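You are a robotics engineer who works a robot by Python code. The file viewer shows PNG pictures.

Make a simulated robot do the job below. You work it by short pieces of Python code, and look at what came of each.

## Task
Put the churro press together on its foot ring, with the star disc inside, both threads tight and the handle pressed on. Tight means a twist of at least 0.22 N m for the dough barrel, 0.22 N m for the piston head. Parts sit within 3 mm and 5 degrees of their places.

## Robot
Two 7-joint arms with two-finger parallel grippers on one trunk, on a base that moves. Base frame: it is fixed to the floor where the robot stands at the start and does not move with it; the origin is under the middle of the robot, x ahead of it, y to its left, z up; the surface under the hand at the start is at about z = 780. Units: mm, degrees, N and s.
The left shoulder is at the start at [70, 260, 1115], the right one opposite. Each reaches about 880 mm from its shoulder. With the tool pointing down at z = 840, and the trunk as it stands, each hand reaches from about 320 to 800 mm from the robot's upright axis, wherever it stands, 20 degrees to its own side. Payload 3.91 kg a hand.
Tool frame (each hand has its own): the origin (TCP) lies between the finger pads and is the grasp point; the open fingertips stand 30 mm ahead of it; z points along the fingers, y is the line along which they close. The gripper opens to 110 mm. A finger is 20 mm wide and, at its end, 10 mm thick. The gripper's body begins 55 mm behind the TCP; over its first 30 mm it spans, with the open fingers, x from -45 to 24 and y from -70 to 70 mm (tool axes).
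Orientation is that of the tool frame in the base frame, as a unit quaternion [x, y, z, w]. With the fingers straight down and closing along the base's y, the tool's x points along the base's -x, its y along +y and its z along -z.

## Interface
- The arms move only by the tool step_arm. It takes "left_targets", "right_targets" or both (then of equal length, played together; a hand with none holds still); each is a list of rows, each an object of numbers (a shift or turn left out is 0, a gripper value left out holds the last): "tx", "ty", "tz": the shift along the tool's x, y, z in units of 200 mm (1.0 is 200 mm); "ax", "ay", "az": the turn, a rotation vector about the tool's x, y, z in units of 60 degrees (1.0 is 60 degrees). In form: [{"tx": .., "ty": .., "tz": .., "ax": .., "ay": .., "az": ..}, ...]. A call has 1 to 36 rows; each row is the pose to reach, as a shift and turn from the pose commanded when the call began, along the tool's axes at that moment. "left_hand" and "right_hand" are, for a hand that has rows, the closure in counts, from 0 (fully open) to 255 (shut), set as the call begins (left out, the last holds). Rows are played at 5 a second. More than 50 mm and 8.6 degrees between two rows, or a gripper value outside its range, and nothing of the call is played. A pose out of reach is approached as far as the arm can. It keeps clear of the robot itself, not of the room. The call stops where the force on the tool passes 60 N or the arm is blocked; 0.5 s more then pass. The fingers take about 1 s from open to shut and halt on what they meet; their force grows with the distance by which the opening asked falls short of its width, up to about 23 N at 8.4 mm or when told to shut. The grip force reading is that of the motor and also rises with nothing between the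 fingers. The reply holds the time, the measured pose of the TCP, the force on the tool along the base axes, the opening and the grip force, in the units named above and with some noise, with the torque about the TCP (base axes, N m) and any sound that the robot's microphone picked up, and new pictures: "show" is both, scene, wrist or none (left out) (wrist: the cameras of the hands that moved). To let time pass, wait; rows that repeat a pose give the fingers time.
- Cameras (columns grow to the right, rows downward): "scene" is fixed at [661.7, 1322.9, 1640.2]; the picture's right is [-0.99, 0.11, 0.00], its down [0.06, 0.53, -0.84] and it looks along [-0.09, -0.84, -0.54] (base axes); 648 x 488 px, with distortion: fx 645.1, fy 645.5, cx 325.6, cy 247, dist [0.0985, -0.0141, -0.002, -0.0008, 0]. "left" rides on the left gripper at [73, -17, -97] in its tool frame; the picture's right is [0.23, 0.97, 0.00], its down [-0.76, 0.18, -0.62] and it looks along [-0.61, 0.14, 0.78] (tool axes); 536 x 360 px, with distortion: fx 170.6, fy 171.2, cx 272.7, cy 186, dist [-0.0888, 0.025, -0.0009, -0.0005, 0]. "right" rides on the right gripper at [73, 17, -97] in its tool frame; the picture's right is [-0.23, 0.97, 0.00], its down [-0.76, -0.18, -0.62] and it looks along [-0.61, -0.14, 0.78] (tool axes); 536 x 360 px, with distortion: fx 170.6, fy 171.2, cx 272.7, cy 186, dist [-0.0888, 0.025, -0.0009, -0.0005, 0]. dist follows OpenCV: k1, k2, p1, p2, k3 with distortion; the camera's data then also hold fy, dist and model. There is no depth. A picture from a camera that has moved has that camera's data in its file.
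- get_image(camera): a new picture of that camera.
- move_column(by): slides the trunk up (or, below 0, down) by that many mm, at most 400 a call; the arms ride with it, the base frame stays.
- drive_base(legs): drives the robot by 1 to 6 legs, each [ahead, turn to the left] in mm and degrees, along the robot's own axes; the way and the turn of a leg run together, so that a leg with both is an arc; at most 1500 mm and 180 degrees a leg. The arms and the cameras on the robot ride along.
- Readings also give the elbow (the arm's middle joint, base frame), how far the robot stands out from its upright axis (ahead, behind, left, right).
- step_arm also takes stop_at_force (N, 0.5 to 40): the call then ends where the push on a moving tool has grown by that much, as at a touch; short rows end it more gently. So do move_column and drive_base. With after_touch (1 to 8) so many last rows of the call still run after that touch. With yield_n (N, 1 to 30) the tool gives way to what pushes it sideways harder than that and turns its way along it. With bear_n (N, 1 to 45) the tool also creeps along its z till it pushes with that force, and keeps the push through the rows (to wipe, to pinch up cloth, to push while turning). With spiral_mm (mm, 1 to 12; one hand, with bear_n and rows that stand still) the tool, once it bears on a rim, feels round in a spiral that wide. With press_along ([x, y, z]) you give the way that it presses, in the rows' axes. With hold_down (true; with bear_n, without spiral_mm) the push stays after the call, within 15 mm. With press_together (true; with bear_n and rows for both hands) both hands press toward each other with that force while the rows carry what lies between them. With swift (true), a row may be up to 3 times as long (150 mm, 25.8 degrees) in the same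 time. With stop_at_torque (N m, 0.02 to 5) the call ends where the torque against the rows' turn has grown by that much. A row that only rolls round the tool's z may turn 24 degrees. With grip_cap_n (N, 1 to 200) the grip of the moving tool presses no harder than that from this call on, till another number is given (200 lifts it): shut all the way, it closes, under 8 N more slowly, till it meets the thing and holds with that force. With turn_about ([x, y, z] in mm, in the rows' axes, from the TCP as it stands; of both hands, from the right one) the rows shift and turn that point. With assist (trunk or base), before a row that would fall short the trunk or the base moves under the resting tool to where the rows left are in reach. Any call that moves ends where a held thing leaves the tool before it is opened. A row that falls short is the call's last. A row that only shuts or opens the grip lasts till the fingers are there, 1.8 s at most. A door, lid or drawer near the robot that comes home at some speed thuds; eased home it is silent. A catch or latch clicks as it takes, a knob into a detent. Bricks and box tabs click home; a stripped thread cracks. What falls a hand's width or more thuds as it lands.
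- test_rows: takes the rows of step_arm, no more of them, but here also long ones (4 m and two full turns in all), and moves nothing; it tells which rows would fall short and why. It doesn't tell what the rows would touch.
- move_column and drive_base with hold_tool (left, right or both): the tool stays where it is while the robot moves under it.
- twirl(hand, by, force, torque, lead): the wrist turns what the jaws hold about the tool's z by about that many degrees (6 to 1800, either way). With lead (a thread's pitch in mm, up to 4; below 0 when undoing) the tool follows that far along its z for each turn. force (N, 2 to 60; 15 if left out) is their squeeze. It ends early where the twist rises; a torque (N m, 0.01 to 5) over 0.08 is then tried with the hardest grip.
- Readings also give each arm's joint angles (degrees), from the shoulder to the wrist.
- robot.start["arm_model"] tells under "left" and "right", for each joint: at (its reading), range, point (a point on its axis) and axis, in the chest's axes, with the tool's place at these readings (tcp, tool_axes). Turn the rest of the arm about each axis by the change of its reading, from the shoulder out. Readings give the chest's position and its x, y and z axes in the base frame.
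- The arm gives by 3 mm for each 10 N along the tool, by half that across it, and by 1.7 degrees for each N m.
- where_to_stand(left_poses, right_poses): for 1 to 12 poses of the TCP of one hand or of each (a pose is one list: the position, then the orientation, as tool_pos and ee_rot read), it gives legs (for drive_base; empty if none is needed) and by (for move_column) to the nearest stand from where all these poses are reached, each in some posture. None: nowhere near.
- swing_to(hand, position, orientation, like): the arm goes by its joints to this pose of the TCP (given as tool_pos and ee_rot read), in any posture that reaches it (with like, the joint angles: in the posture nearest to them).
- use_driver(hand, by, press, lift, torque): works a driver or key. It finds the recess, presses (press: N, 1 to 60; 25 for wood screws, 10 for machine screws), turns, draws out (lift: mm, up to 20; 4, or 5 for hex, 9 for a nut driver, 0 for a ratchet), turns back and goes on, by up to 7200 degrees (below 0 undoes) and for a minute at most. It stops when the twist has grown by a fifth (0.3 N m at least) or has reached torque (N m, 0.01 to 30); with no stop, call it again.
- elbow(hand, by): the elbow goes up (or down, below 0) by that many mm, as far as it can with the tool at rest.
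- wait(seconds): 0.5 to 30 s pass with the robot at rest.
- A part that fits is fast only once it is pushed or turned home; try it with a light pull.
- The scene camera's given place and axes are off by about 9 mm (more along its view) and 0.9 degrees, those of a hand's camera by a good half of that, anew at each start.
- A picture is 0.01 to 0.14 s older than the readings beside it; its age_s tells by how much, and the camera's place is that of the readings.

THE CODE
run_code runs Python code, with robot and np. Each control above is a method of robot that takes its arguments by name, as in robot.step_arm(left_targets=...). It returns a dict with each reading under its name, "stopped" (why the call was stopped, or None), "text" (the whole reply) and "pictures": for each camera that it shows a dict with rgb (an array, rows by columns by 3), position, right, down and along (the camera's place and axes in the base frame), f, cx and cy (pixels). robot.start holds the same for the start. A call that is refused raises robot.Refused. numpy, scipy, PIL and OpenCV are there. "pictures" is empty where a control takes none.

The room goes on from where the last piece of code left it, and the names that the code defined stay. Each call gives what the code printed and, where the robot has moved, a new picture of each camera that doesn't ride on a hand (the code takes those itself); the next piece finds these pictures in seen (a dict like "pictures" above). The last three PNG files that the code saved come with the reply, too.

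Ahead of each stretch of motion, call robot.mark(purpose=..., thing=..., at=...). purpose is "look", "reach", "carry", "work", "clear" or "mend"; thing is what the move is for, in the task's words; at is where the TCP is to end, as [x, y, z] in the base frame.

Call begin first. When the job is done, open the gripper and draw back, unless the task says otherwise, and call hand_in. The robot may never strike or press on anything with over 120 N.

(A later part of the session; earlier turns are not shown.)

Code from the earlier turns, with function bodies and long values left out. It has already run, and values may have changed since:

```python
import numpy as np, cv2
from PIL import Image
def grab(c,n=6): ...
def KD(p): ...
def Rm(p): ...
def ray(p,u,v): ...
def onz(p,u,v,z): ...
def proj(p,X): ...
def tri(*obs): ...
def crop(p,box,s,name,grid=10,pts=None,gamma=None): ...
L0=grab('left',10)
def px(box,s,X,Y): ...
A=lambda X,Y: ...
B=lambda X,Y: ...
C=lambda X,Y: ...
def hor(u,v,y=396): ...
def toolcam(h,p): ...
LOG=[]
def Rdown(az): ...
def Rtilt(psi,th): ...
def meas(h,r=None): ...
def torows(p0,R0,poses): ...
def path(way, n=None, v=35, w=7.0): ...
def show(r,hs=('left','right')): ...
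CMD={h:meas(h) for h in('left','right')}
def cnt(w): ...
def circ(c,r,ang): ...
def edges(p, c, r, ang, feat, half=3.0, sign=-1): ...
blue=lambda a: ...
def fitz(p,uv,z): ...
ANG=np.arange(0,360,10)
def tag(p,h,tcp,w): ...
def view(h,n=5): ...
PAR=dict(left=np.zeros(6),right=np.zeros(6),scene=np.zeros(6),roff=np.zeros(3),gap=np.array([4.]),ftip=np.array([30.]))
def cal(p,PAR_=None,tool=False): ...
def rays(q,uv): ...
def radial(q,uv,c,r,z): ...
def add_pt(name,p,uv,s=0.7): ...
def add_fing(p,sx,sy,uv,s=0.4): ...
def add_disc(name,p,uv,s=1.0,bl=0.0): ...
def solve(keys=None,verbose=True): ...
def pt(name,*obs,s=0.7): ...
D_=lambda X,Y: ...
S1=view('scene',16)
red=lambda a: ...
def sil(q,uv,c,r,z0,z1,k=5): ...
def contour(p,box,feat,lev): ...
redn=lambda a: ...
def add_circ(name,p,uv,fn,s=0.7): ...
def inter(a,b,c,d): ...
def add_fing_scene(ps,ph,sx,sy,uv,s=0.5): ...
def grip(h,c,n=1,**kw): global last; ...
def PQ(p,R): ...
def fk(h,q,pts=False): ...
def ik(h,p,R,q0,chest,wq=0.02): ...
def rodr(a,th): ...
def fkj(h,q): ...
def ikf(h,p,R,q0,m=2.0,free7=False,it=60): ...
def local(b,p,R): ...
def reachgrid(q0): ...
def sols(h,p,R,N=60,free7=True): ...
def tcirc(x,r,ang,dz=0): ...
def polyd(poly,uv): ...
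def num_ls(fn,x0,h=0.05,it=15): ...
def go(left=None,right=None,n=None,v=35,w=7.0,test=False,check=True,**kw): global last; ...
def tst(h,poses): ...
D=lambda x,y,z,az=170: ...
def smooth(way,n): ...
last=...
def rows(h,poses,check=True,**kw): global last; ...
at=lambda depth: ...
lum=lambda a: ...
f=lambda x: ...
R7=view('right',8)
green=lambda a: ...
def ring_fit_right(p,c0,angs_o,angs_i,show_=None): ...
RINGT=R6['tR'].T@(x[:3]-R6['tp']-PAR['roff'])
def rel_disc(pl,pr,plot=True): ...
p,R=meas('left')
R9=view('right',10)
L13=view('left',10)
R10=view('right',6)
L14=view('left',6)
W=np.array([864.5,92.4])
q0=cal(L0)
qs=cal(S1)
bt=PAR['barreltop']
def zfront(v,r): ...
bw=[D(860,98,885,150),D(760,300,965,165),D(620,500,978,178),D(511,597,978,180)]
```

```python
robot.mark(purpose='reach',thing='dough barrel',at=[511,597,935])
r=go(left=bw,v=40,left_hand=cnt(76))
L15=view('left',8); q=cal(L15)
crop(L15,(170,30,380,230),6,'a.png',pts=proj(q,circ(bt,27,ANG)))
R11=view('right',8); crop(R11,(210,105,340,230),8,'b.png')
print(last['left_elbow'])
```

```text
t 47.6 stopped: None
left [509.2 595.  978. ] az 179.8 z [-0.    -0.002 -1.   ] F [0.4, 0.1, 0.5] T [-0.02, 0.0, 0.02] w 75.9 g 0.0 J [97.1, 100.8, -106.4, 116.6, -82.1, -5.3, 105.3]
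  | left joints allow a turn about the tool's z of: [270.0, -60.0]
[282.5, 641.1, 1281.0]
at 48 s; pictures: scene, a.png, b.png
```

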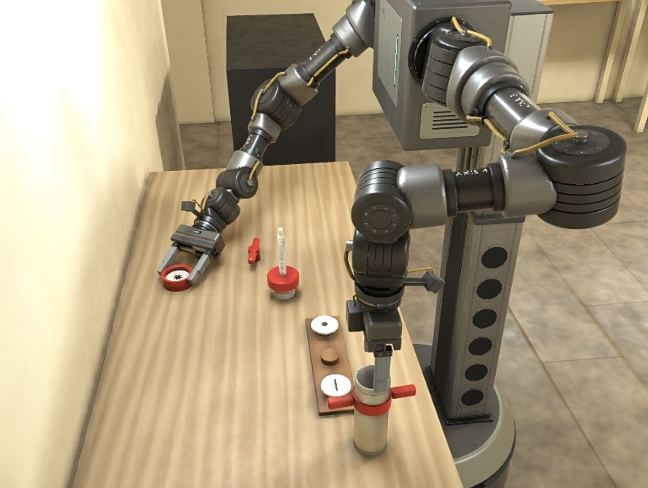

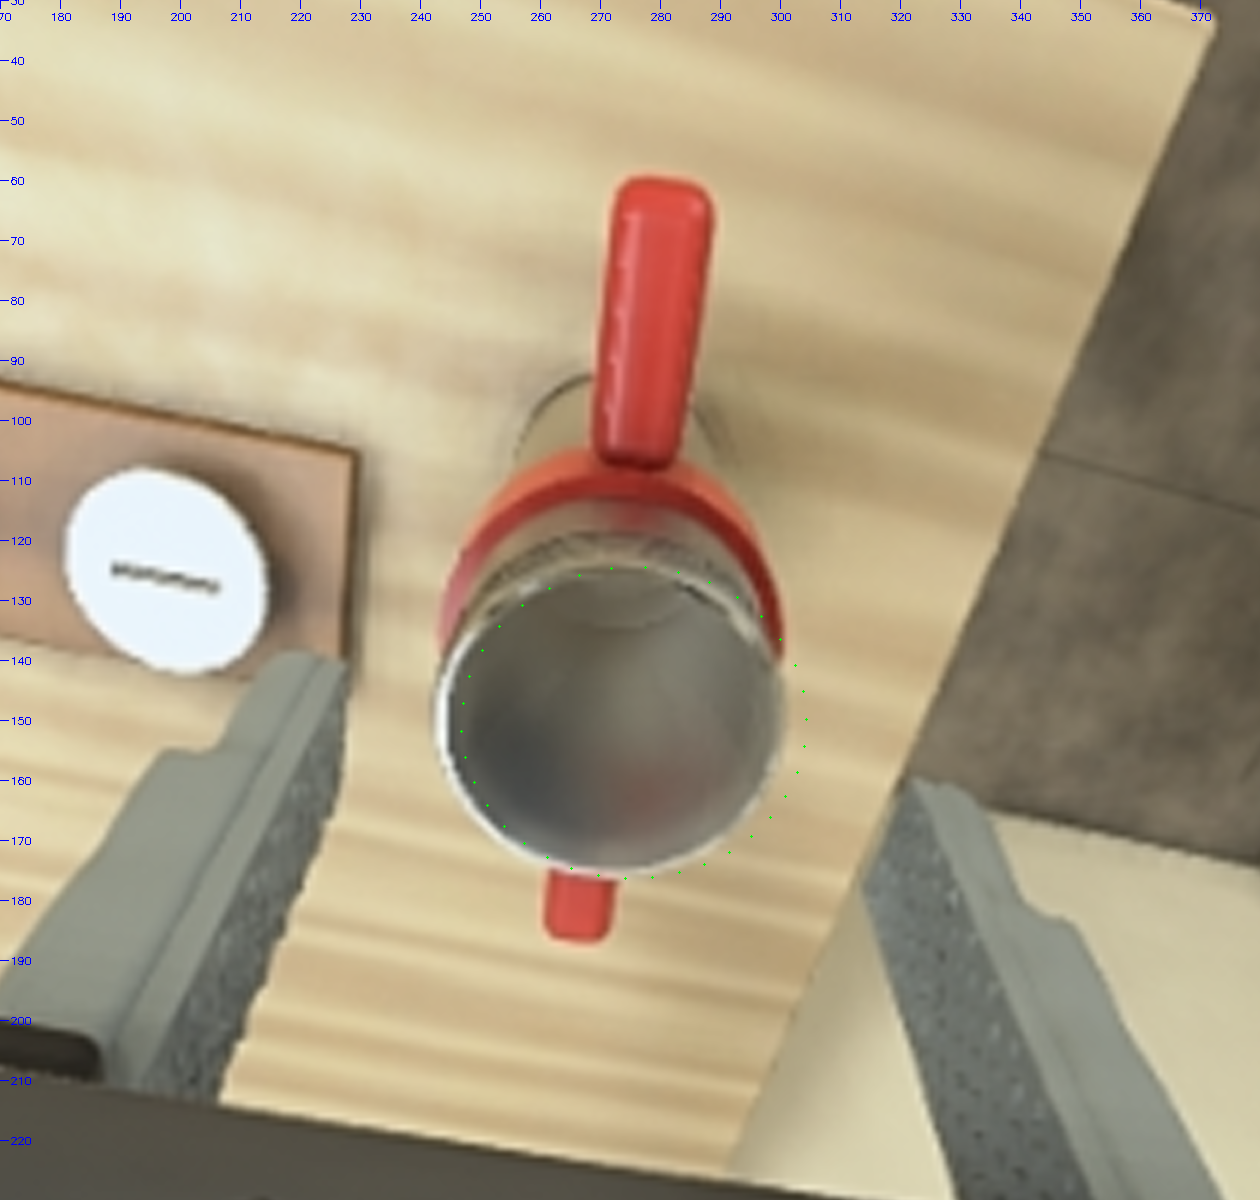

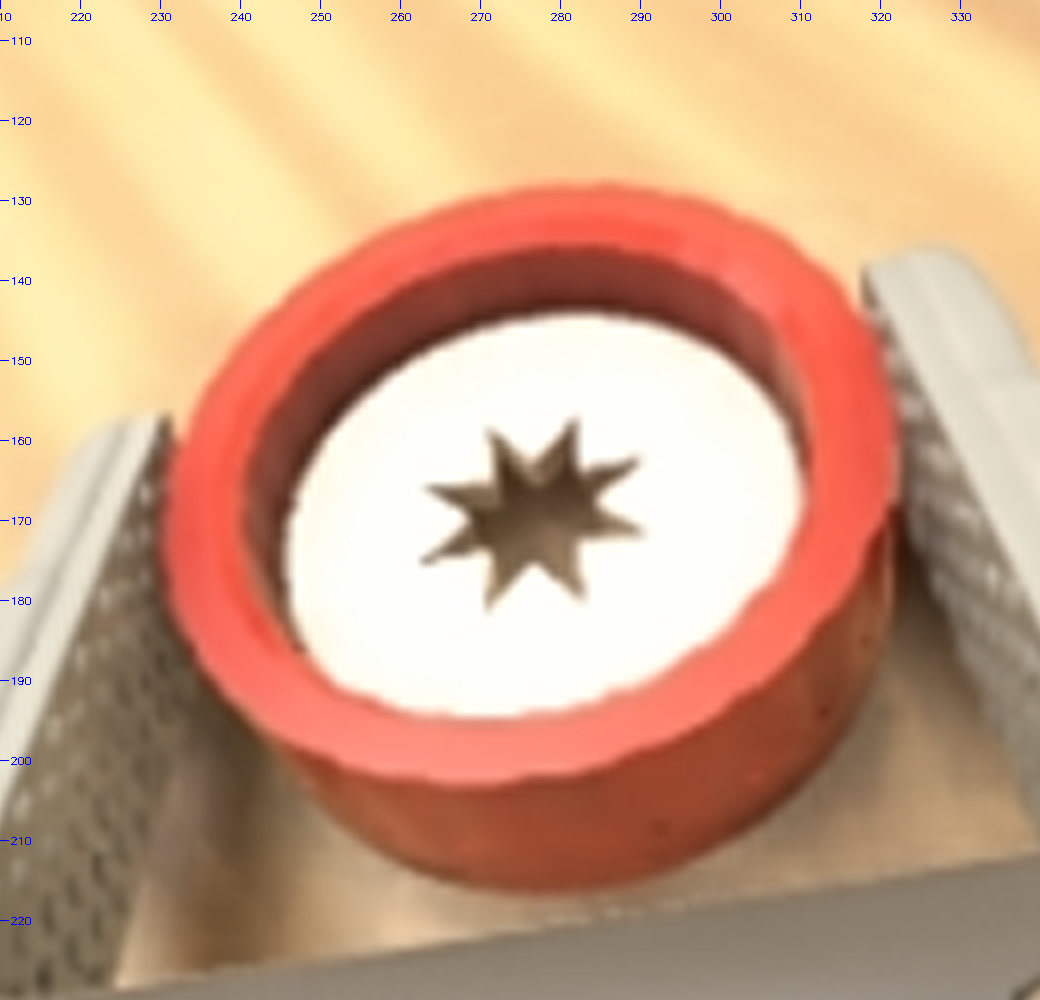

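```python
q=cal(L15)
uv=np.array([[435,715],[440,760],[470,820],[520,860],[560,874],[610,881],[660,873],[720,842],[765,790],[784,740],[787,700],[447,660]])/6+[170,30]
for z in (929,931,933): print(z,fitz(q,uv,z))
x,_=fitz(q,uv,931); BC=x[:2]
ub=np.array([[517,452],[530,415],[560,387],[590,375],[700,400],[720,425],[733,455]])/6+[170,30]
print('bottom',num_ls(lambda x:radial(q,ub,x,26.8,781),BC))
CMD['left']=meas('left')
G=D(BC[0],BC[1],934,180)
for az1 in (170,150):
    tst('left',path([CMD['left'],G],4)+path([G,D(BC[0]+3,BC[1]-3,975,178),D(620,500,992,az1),D(780,230,995,az1+10),D(864,92,985,195)],22)+[D(864,92,950,200),D(864,92,950,100),D(864,92,950,0),D(864,92,950,-60),D(864,92,950,-100)])
```

```text
929 (array([512.9570594 , 593.27324918,  27.92379804]), np.float64(0.31764278712372185))
931 (array([511.90818068, 593.05463684,  27.54216076]), np.float64(0.31325860241129444))
933 (array([510.8593133 , 592.83602636,  27.16052006]), np.float64(0.30887547293756035))
bottom (array([510.84937226, 593.78549988]), np.float64(1.3402258833717497))
left hand would fall short: row 30, 31 (row 30: joint 5, 7 at its end (1 is at the shoulder); short by 2.0 mm and 86.0 degrees; another posture of the arm reaches the last pose; with assist the robot looks for a place from which the rows are in reach)
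left hand would fall short: row 30, 31 (row 30: joint 5, 7 at its end (1 is at the shoulder); short by 2.0 mm and 86.0 degrees; another posture of the arm reaches the last pose; with assist the robot looks for a place from which the rows are in reach)
at 48 s; pictures: scene
```

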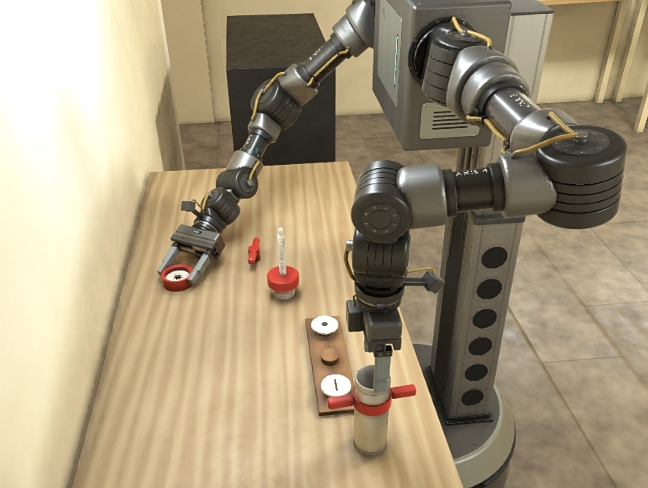

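```python
robot.mark(purpose='reach',thing='dough barrel',at=[511.3,593.1,935])
r=go(left=[D(511.3,593.1,935,180)],n=5)
L16=view('left',6); q=cal(L16)
crop(L16,(200,90,350,230),8,'a.png',pts=np.r_[proj(q,circ([511.3,593.1,932],27.2,ANG))])
```

```text
t 48.8 stopped: None
left [512.9 595.  935.9] az -179.8 z [-0.004  0.004 -1.   ] F [0.2, -0.9, -0.3] T [0.0, 0.01, 0.0] w 75.9 g 0.0 J [89.0, 97.8, -110.2, 113.8, -70.7, -8.4, 104.6]
  | left joints allow a turn about the tool's z of: [270.0, -60.0]
at 49 s; pictures: scene, a.png
```

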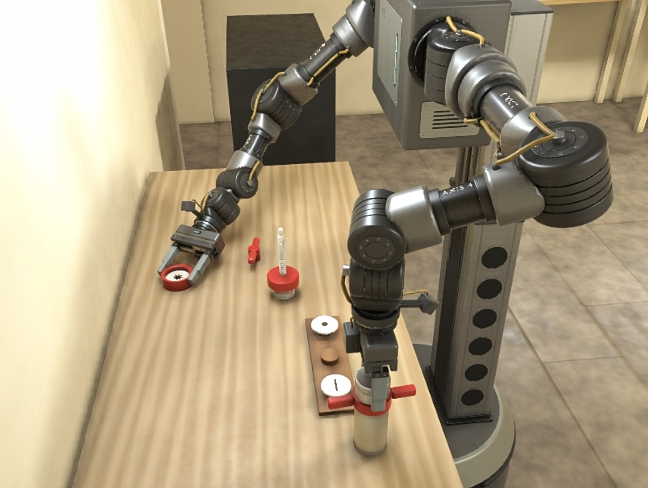

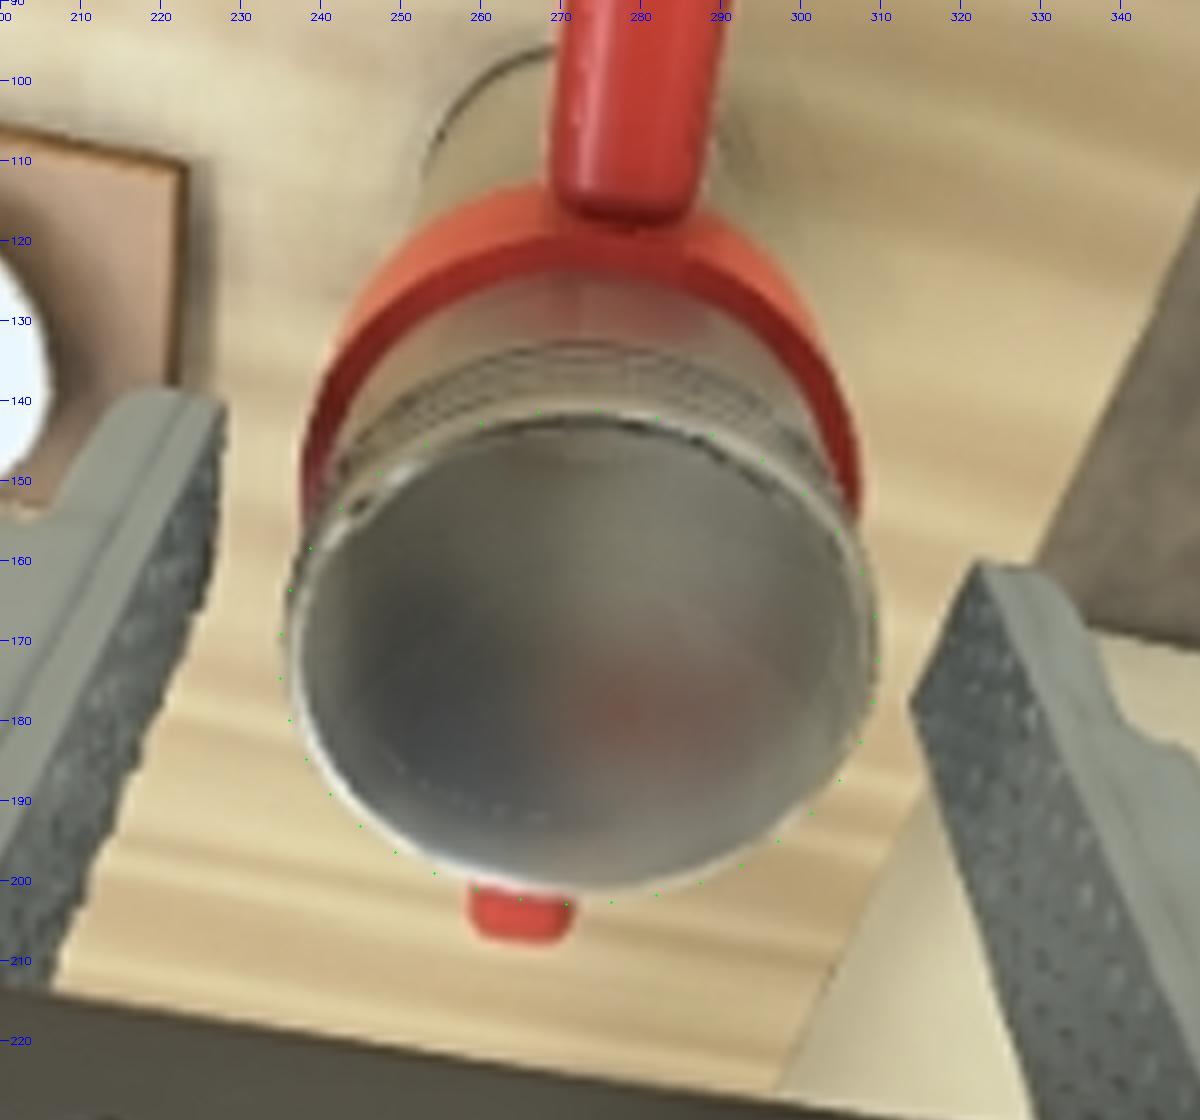

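```python
CMD['left']=meas('left')
r=rows('left',[D(511.0,593.2,935.2,180)],left_hand=255,grip_cap_n=200)
if r['left_grasp_force']<18: r=grip('left',255)
L17=view('left',6); BG=meas('left')
assert 50<r['left_grip_width']<56
CMD['left']=(np.array([511.0,593.2,935.2]),Rdown(180))
robot.mark(purpose='carry',thing='dough barrel',at=[864.5,92.4,975])
cw=[D(513,590,975,178),D(620,500,994,165),D(780,230,1000,175),D(858,102,992,193),D(864.5,92.4,978,195)]
r=go(left=cw,v=33)
L18=view('left',6); R12=view('right',8); S9=view('scene',8)
a=crop(L17,(200,90,350,230),5,None); b=crop(L18,(200,90,350,230),5,None); Image.fromarray(np.hstack([a,b])).save('a.png')
crop(R12,(150,0,400,235),4.5,'b.png')
crop(S9,(110,160,250,310),7,'c.png')
```

```text
t 49.8 stopped: None
left [511.5 593.8 935.7] az -179.9 z [ 0.004  0.    -1.   ] F [0.3, 0.0, 0.5] T [-0.02, -0.02, -0.01] w 54.2 g 22.9 J [88.9, 98.4, -110.2, 114.3, -70.2, -8.5, 104.3]
  | left joints allow a turn about the tool's z of: [270.0, -60.0]
t 54.9 stopped: None
left [865.3  92.1 980.2] az -165.2 z [ 0.    -0.002 -1.   ] F [-1.1, 0.7, -2.3] T [-0.01, -0.01, 0.01] w 54.2 g 23.1 J [93.5, 3.5, -110.7, 63.3, -73.0, 12.3, 165.5]
  | left joints allow a turn about the tool's z of: [360.0, -10.0]
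at 55 s; pictures: scene, a.png, b.png, c.png
```

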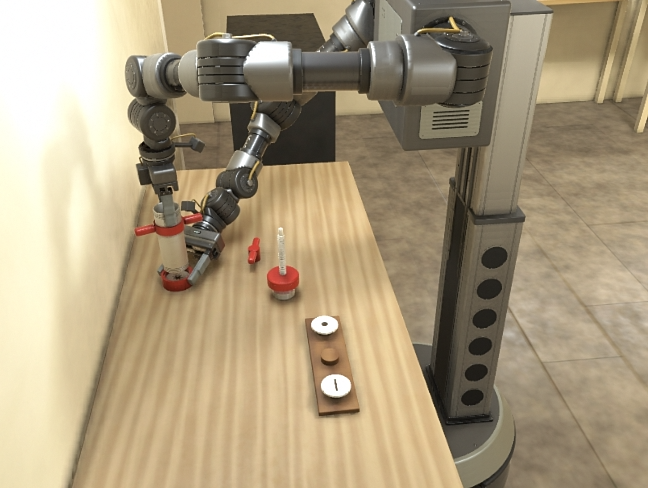

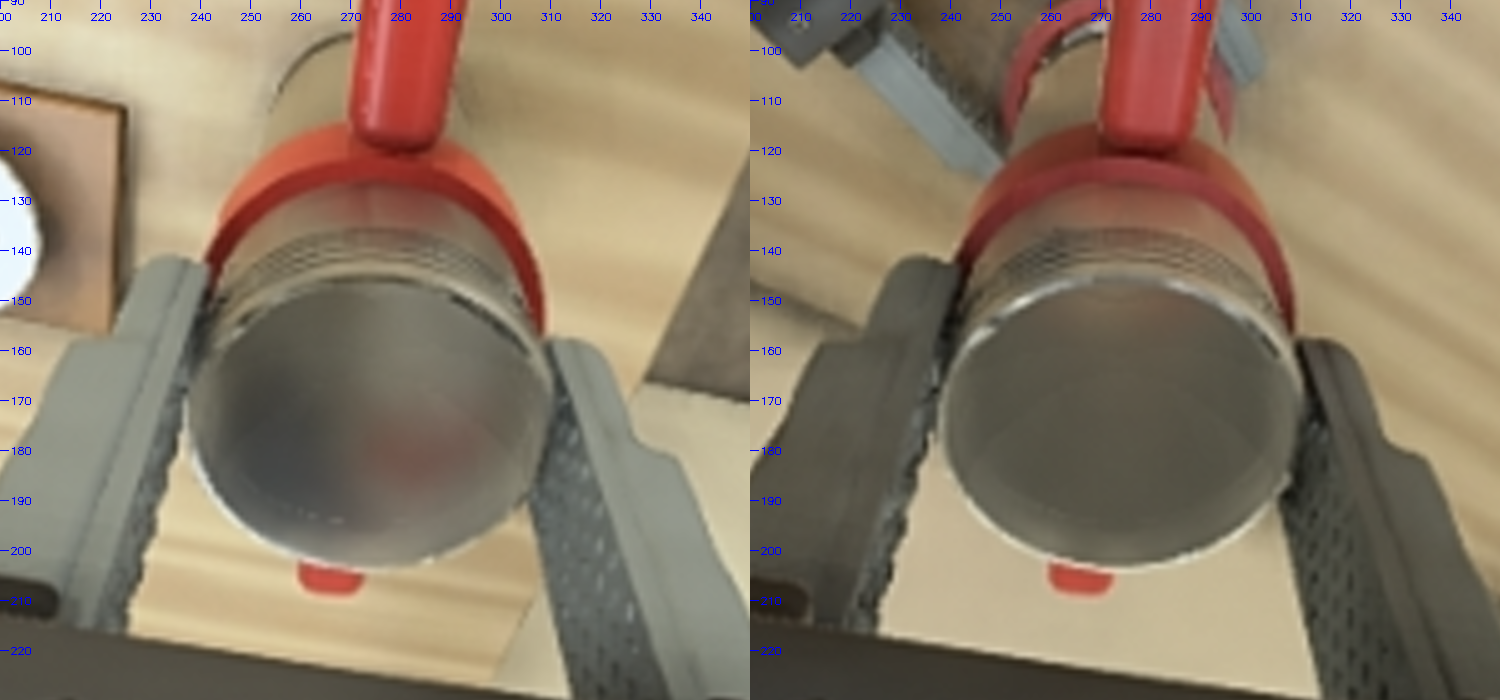

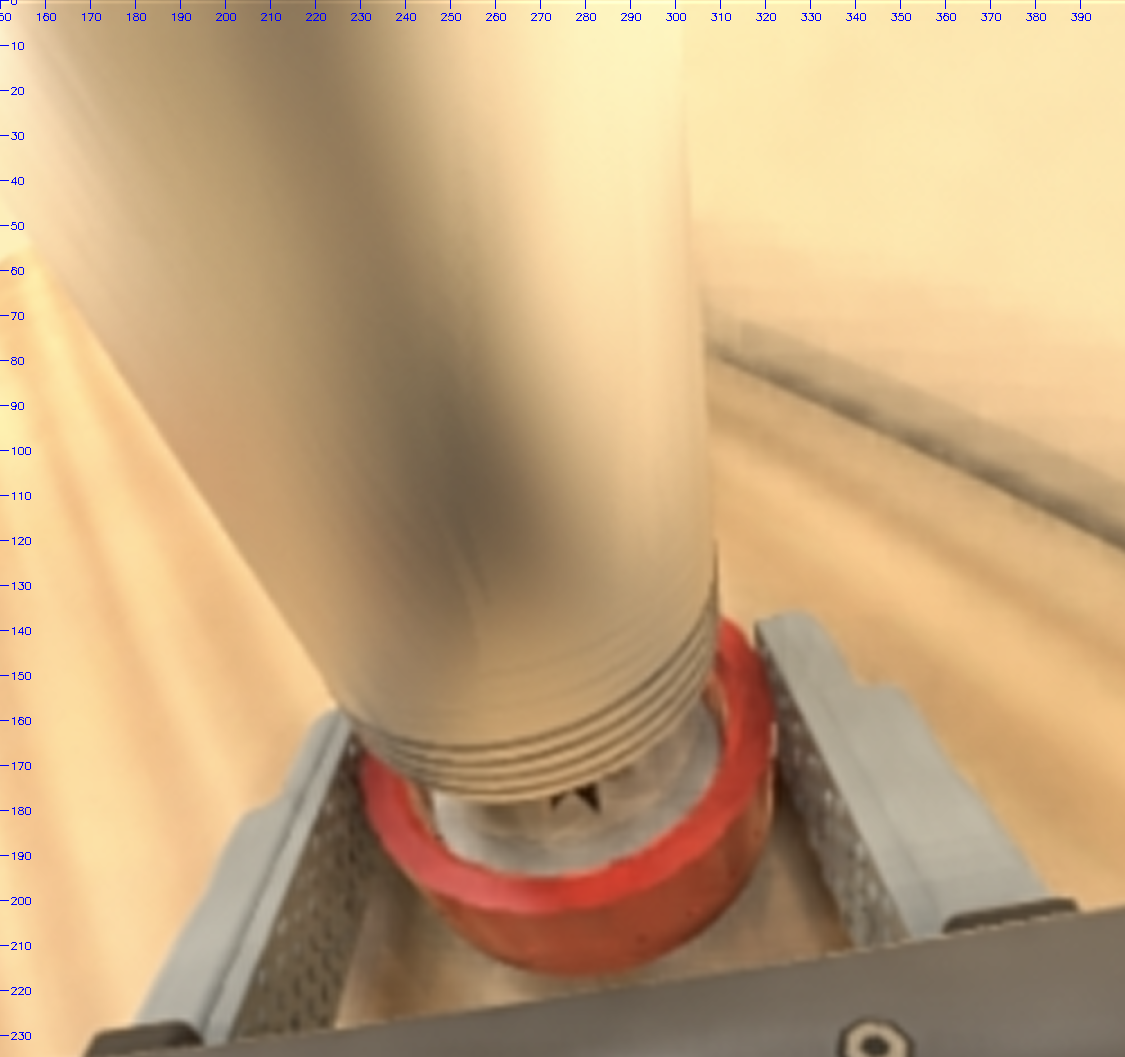

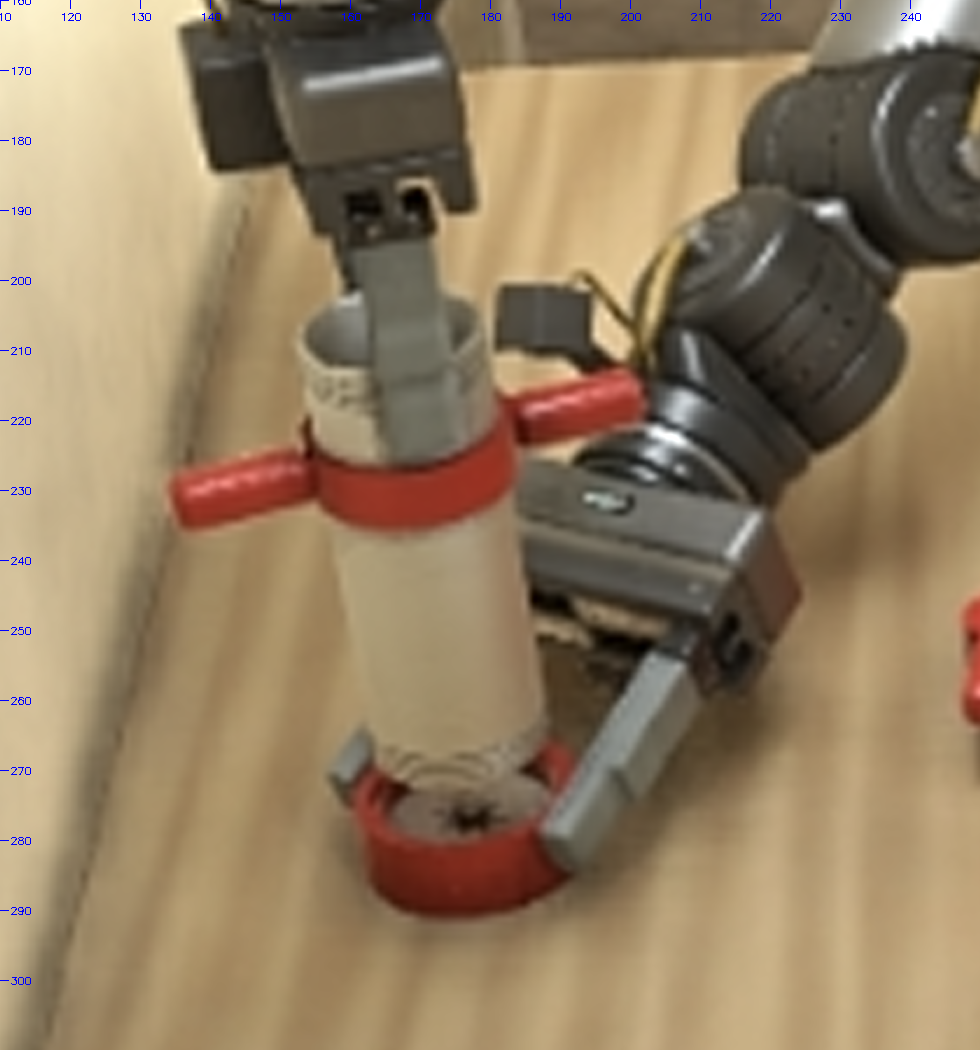

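```python
def barrel_rel(pr,pl,plot=True):
    qr=cal(pr); rr=pr['tp']+PAR['roff']+pr['tR']@RINGT
    h=(pl['tp'][2]-BG[0][2]+780.6)-805.8; c=rr+[0,0,h]
    ub=edges(qr,c,26.8,np.arange(190,291,5),green,half=4,sign=-1)
    return qr,rr,h,ub
qr,rr,h,ub=barrel_rel(R12,L18)
crop(R12,(210,110,335,215),10,'a.png',grid=5,pts=np.r_[proj(qr,circ(rr+[0,0,h],27,np.arange(0,360,5))),proj(qr,circ(rr+[0,0,h+12],27,np.arange(150,335,5))),proj(qr,circ(rr+[0,0,h+35],27,np.arange(150,335,5)))])
ql=cal(L18); bb=L18['tp']+L18['tR']@(BG[1].T@(np.array([511.0,593.2,780.6])-BG[0])); print('bottom by kinematics',bb.round(2),'W',W,h)
crop(L18,(240,75,310,135),16,'b.png',grid=5,pts=np.r_[proj(ql,circ(bb,27,np.arange(0,360,8))),proj(ql,circ([*W,805.8],35.2,np.arange(0,360,8)))])
```

```text
bottom by kinematics [864.32  91.16 825.1 ] W [864.5  92.4] 19.300000000000068
at 55 s; pictures: a.png, b.png
```

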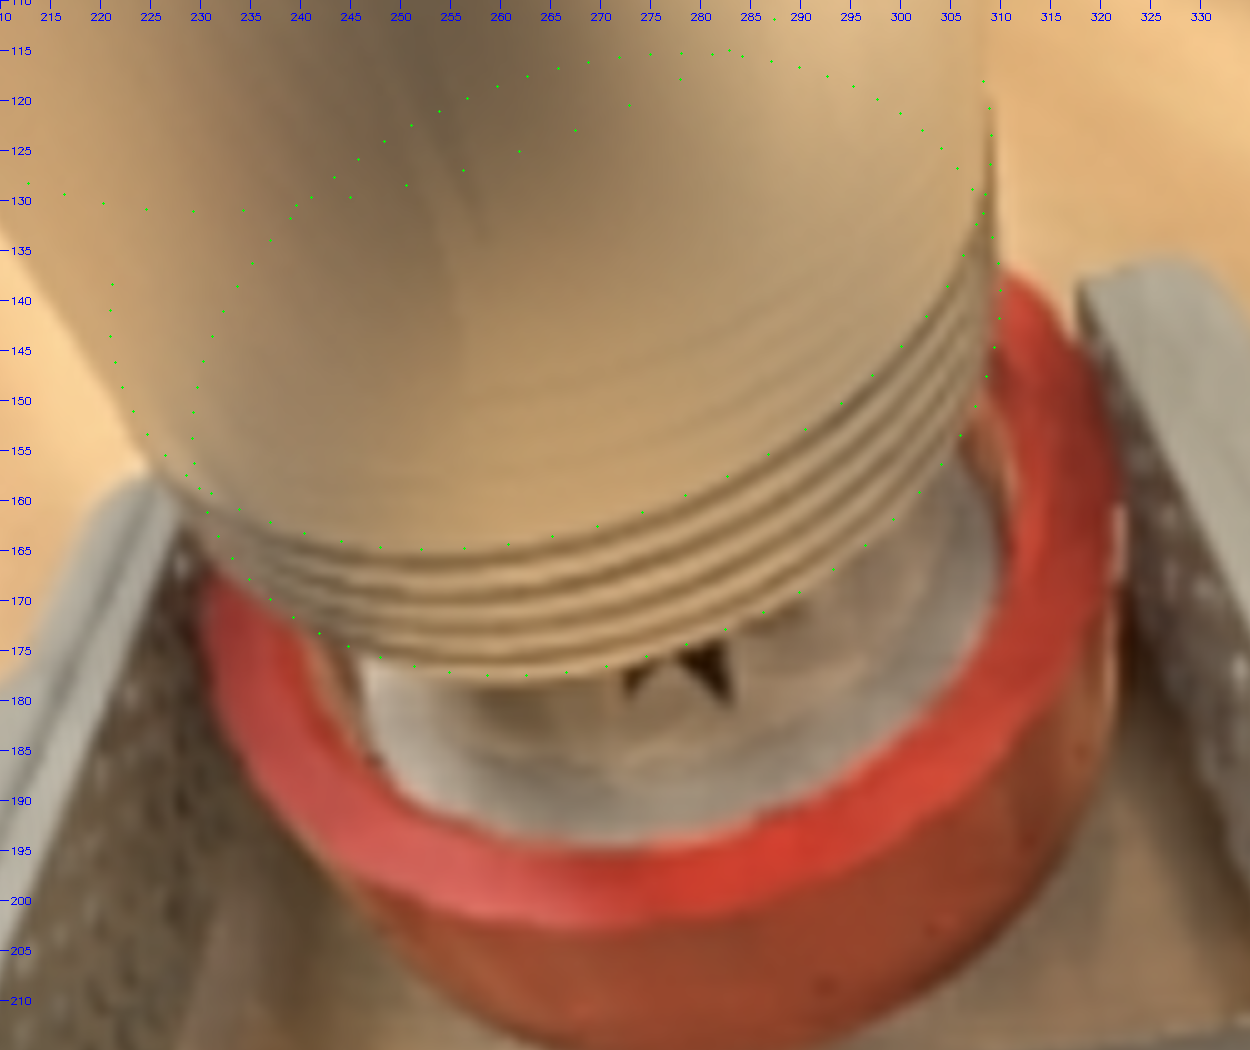

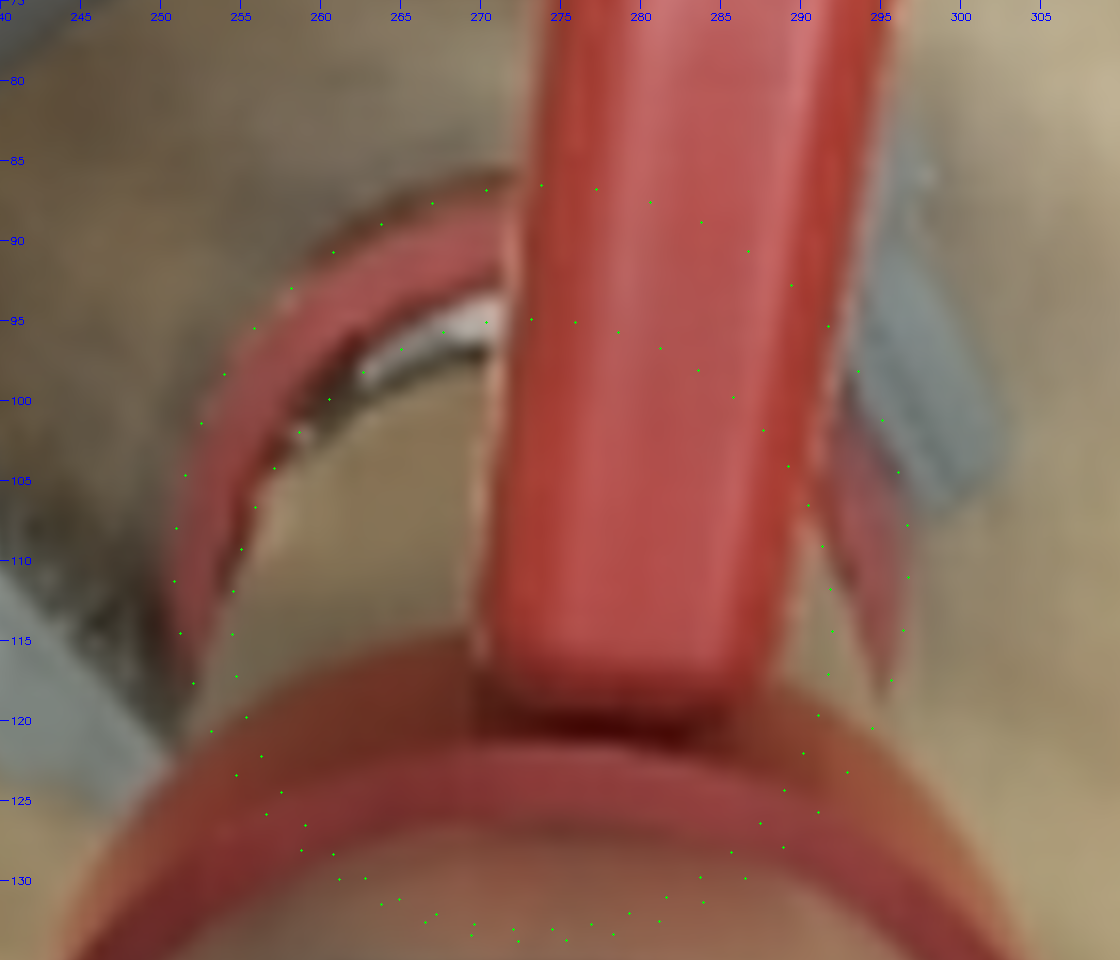

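```python
robot.mark(purpose='carry',thing='dough barrel',at=[865,92.4,957])
ps=[D(865.1,92.4,z,195) for z in [974,969,965,962.5]+list(np.arange(961,946,-1.2))]
r=rows('left',ps,stop_at_force=6)
print('barrel bottom z',meas('left')[0][2]-BG[0][2]+780.6, 'right F',r['right_ft_force'],r['right_tool_pos'])
R13=view('right',8); crop(R13,(200,100,345,225),8,'a.png',grid=5)
```

```text
t 57.6 stopped: stopped in row 11 (left hand): the force on the tool changed by as much as was asked; the commanded pose now lies on the row's line, as far along as the tool got
left [865.   92.  960.7] az -165.2 z [-0.002 -0.    -1.   ] F [0.3, 0.2, -2.0] T [0.04, 0.01, 0.02] w 54.2 g 23.3 J [91.4, 3.0, -111.1, 61.7, -72.0, 11.2, 164.7]
  | left joints allow a turn about the tool's z of: [360.0, -10.0]
  | stopped in row 11 (left hand): the force on the tool changed by as much as was asked; the commanded pose now lies on the row's line, as far along as the tool got
barrel bottom z 805.6 right F [0.7, 0.2, 1.8] [857.7, 75.1, 808.5]
at 58 s; pictures: scene, a.png
```

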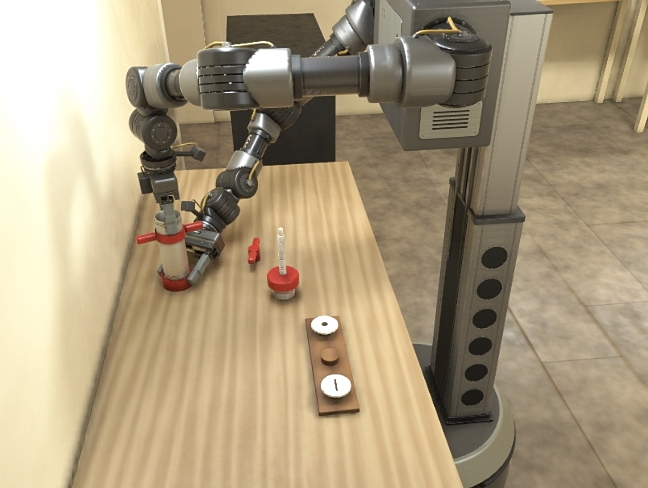

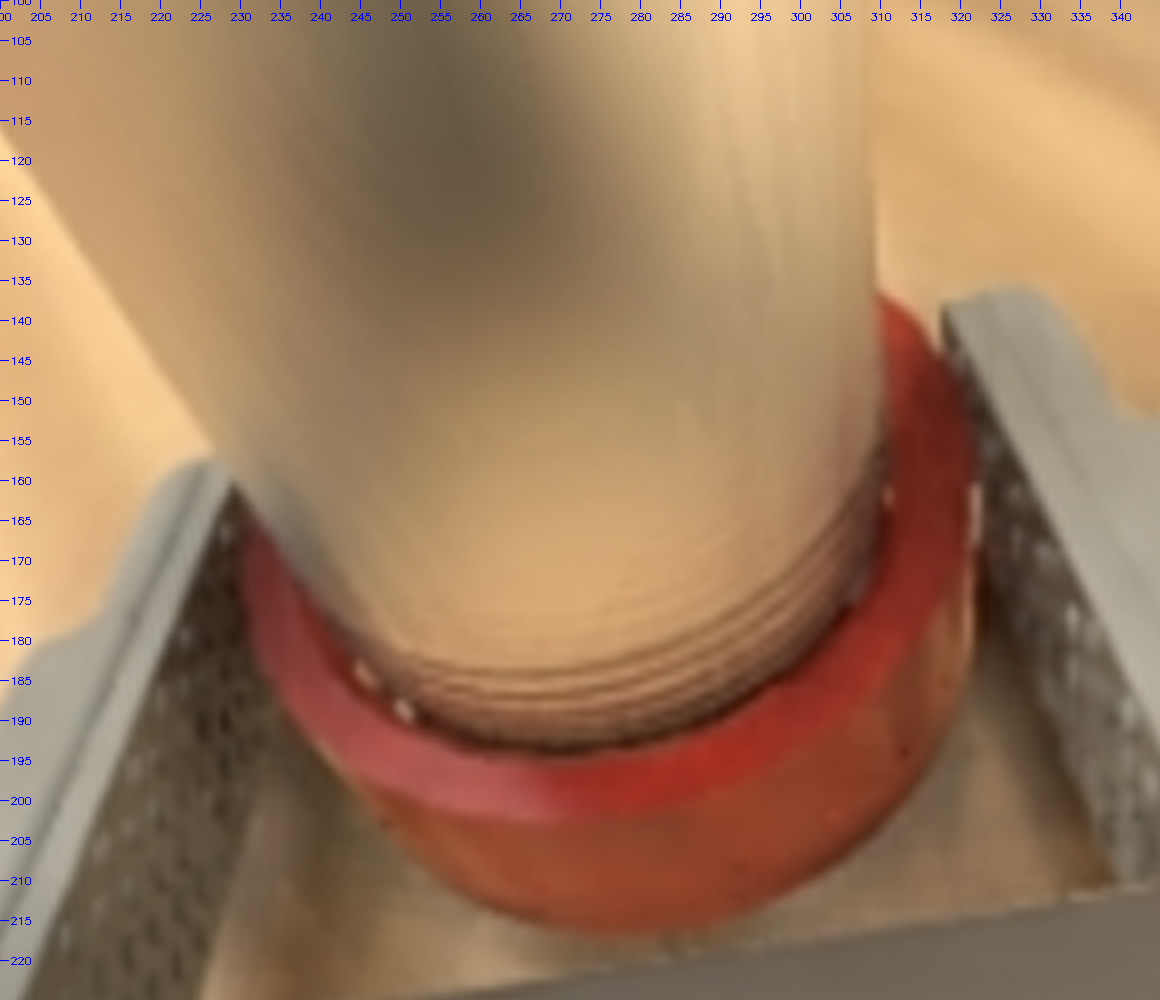

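```python
def az_of(h='left'):
    R=meas(h)[1]; return np.degrees(np.arctan2(R[1,0],R[0,0]))
def roll(angles,dz=None,**kw):
    global last
    rw=[dict(az=float(a)/60,tz=0.0 if dz is None else float(dz[i])/200) for i,a in enumerate(angles)]
    t=robot.test_rows(left_targets=rw)['text']
    if not t.startswith('every row is in reach'): print(t); raise RuntimeError('short')
    r=robot.step_arm(left_targets=rw,**kw); last=r; LOG.append(r); CMD['left']=meas('left'); show(r,('left',))
    print('  right',r['right_tool_pos'],r['right_ft_force'],r['right_wrist_torque'],r['right_grip_width']); return r
robot.mark(purpose='work',thing='dough barrel',at=[865,92,955])
r=roll([0,0,0,5,15,27,39,51,63,75,87,99,111,120],bear_n=8,stop_at_torque=0.15)
print('barrel bottom z',meas('left')[0][2]-BG[0][2]+780.6)
R14=view('right',8); crop(R14,(200,100,345,225),8,'a.png',grid=5)
L19=view('left',6); crop(L19,(200,60,350,230),5,'b.png')
```

```text
t 60.8 stopped: None
left [865.1  92.4 959.4] az 75.3 z [ 0.002  0.001 -1.   ] F [0.6, 3.0, 5.8] T [0.12, 0.12, 0.04] w 54.2 g 23.1 J [99.7, -0.7, -132.3, 68.1, -52.7, 23.8, 58.3]
  | left joints allow a turn about the tool's z of: [240.0, -130.0]
  right [857.4, 74.7, 808.5] [-0.2, -2.7, 0.3] [0.1, -0.03, -0.05] 69.0
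barrel bottom z 804.3
at 61 s; pictures: scene, a.png, b.png
```

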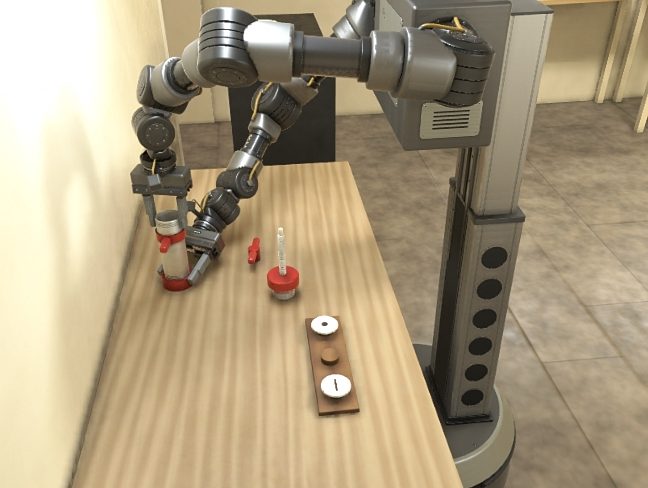

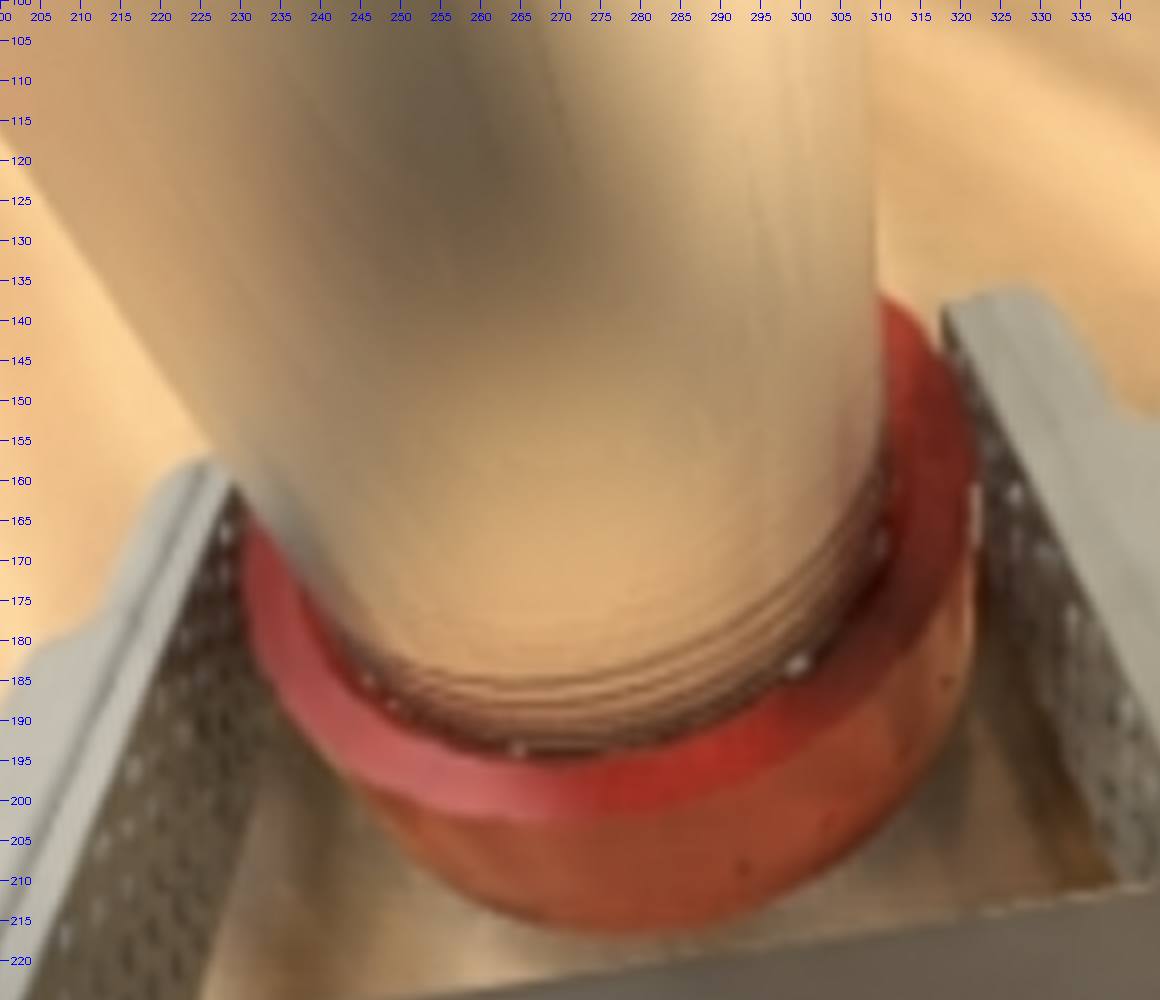

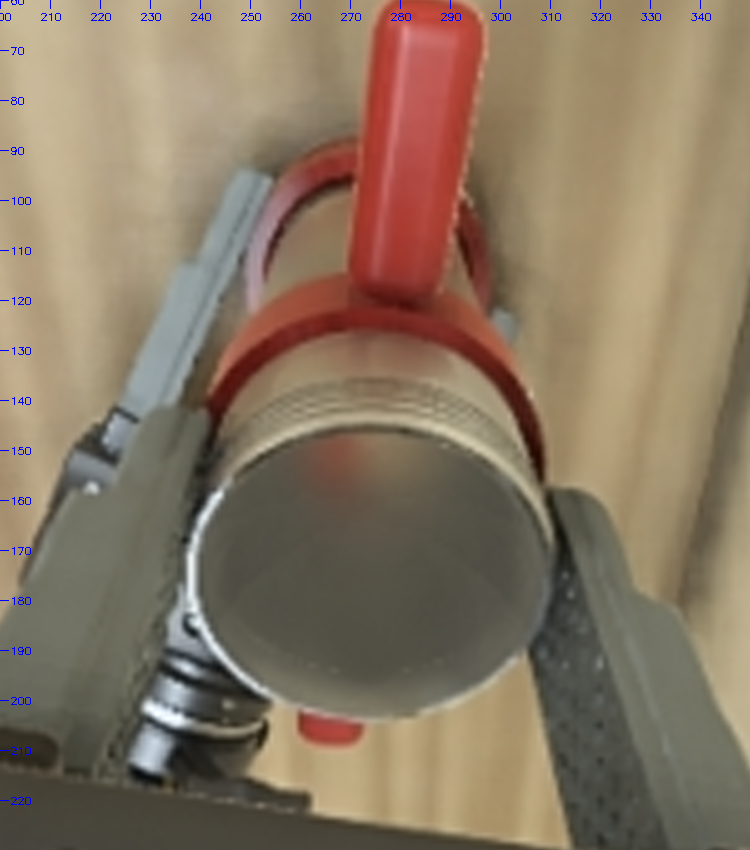

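```python
r=roll(list(np.linspace(0,215,16)[1:]),bear_n=6,stop_at_torque=0.15)
print('barrel bottom z',meas('left')[0][2]-BG[0][2]+780.6)
R15=view('right',8); crop(R15,(200,100,345,225),8,'a.png',grid=5)
```

```text
t 64.3 stopped: None
left [863.6  91.8 957.1] az -140.0 z [ 0.001  0.003 -1.   ] F [-0.9, 0.5, 2.4] T [-0.07, 0.04, 0.02] w 54.2 g 22.6 J [104.9, -5.6, -147.8, 72.1, -34.9, 29.9, -145.0]
  | left joints allow a turn about the tool's z of: [20.0, -350.0]
  right [857.5, 75.2, 808.5] [-0.3, -1.1, -0.1] [0.03, -0.04, -0.04] 69.0
barrel bottom z 802.0
at 64 s; pictures: scene, a.png
```

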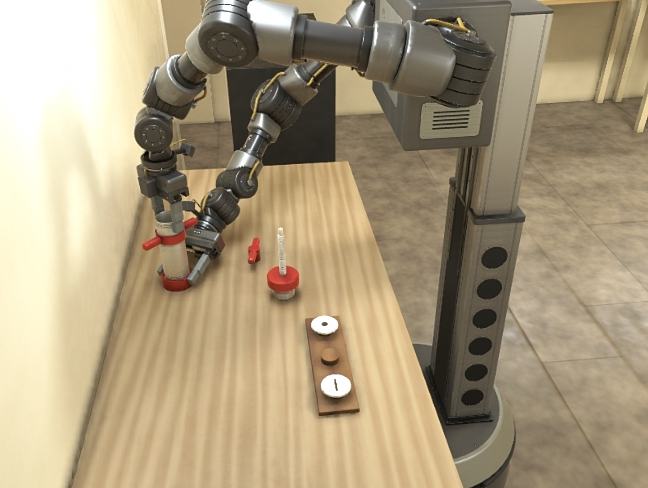

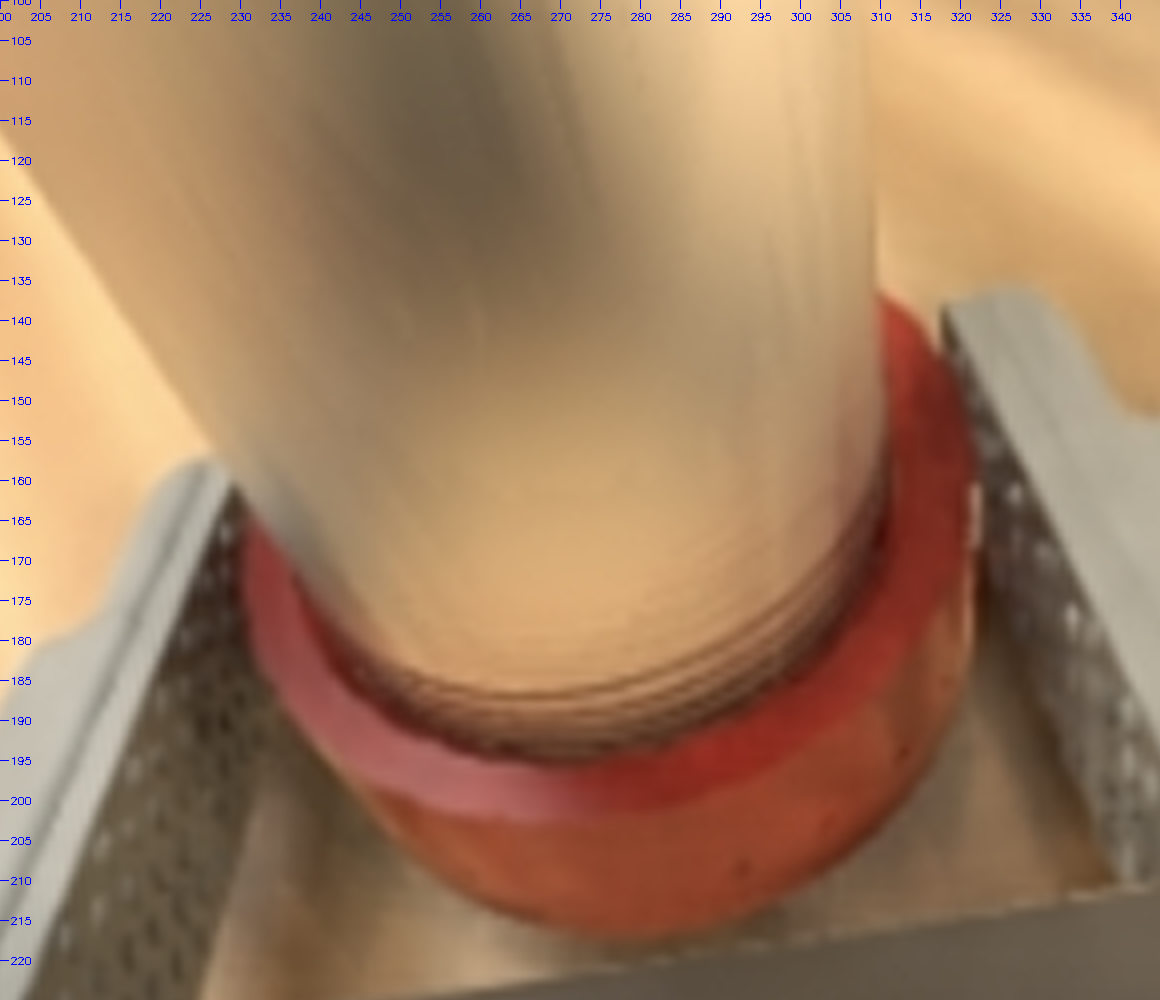

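```python
robot.mark(purpose='work',thing='dough barrel',at=[864,92,951])
r=robot.twirl(hand='left',by=900,force=15,torque=0.35,lead=3.8); last=r; LOG.append(r); show(r); CMD['left']=meas('left')
R16=view('right',8); crop(R16,(200,100,345,225),8,'a.png',grid=5)
L20=view('left',6); crop(L20,(180,40,370,230),5,'b.png')
```

```text
t 124.2 stopped: the twist at the wrist rose to the torque asked for
left [866.7  92.6 952.4] az 69.0 z [ 0.004  0.005 -1.   ] F [-0.1, 1.1, -0.5] T [0.03, 0.01, 0.0] w 69.6 g 0.1 J [82.8, 3.4, -91.2, 53.9, -84.7, -5.2, 29.2]
right [857.7  75.1 808.4] az 59.9 z [ 0.469  0.814 -0.344] F [0.4, -0.6, 0.2] T [-0.03, -0.04, 0.0] w 69.0 g 22.9 J [50.5, 8.3, -103.1, 56.0, 13.7, 5.6, -115.9]
  | fingers rolled: 748.0
  | strokes: 7
  | stopped: the twist at the wrist rose to the torque asked for
at 124 s; pictures: scene, a.png, b.png
```

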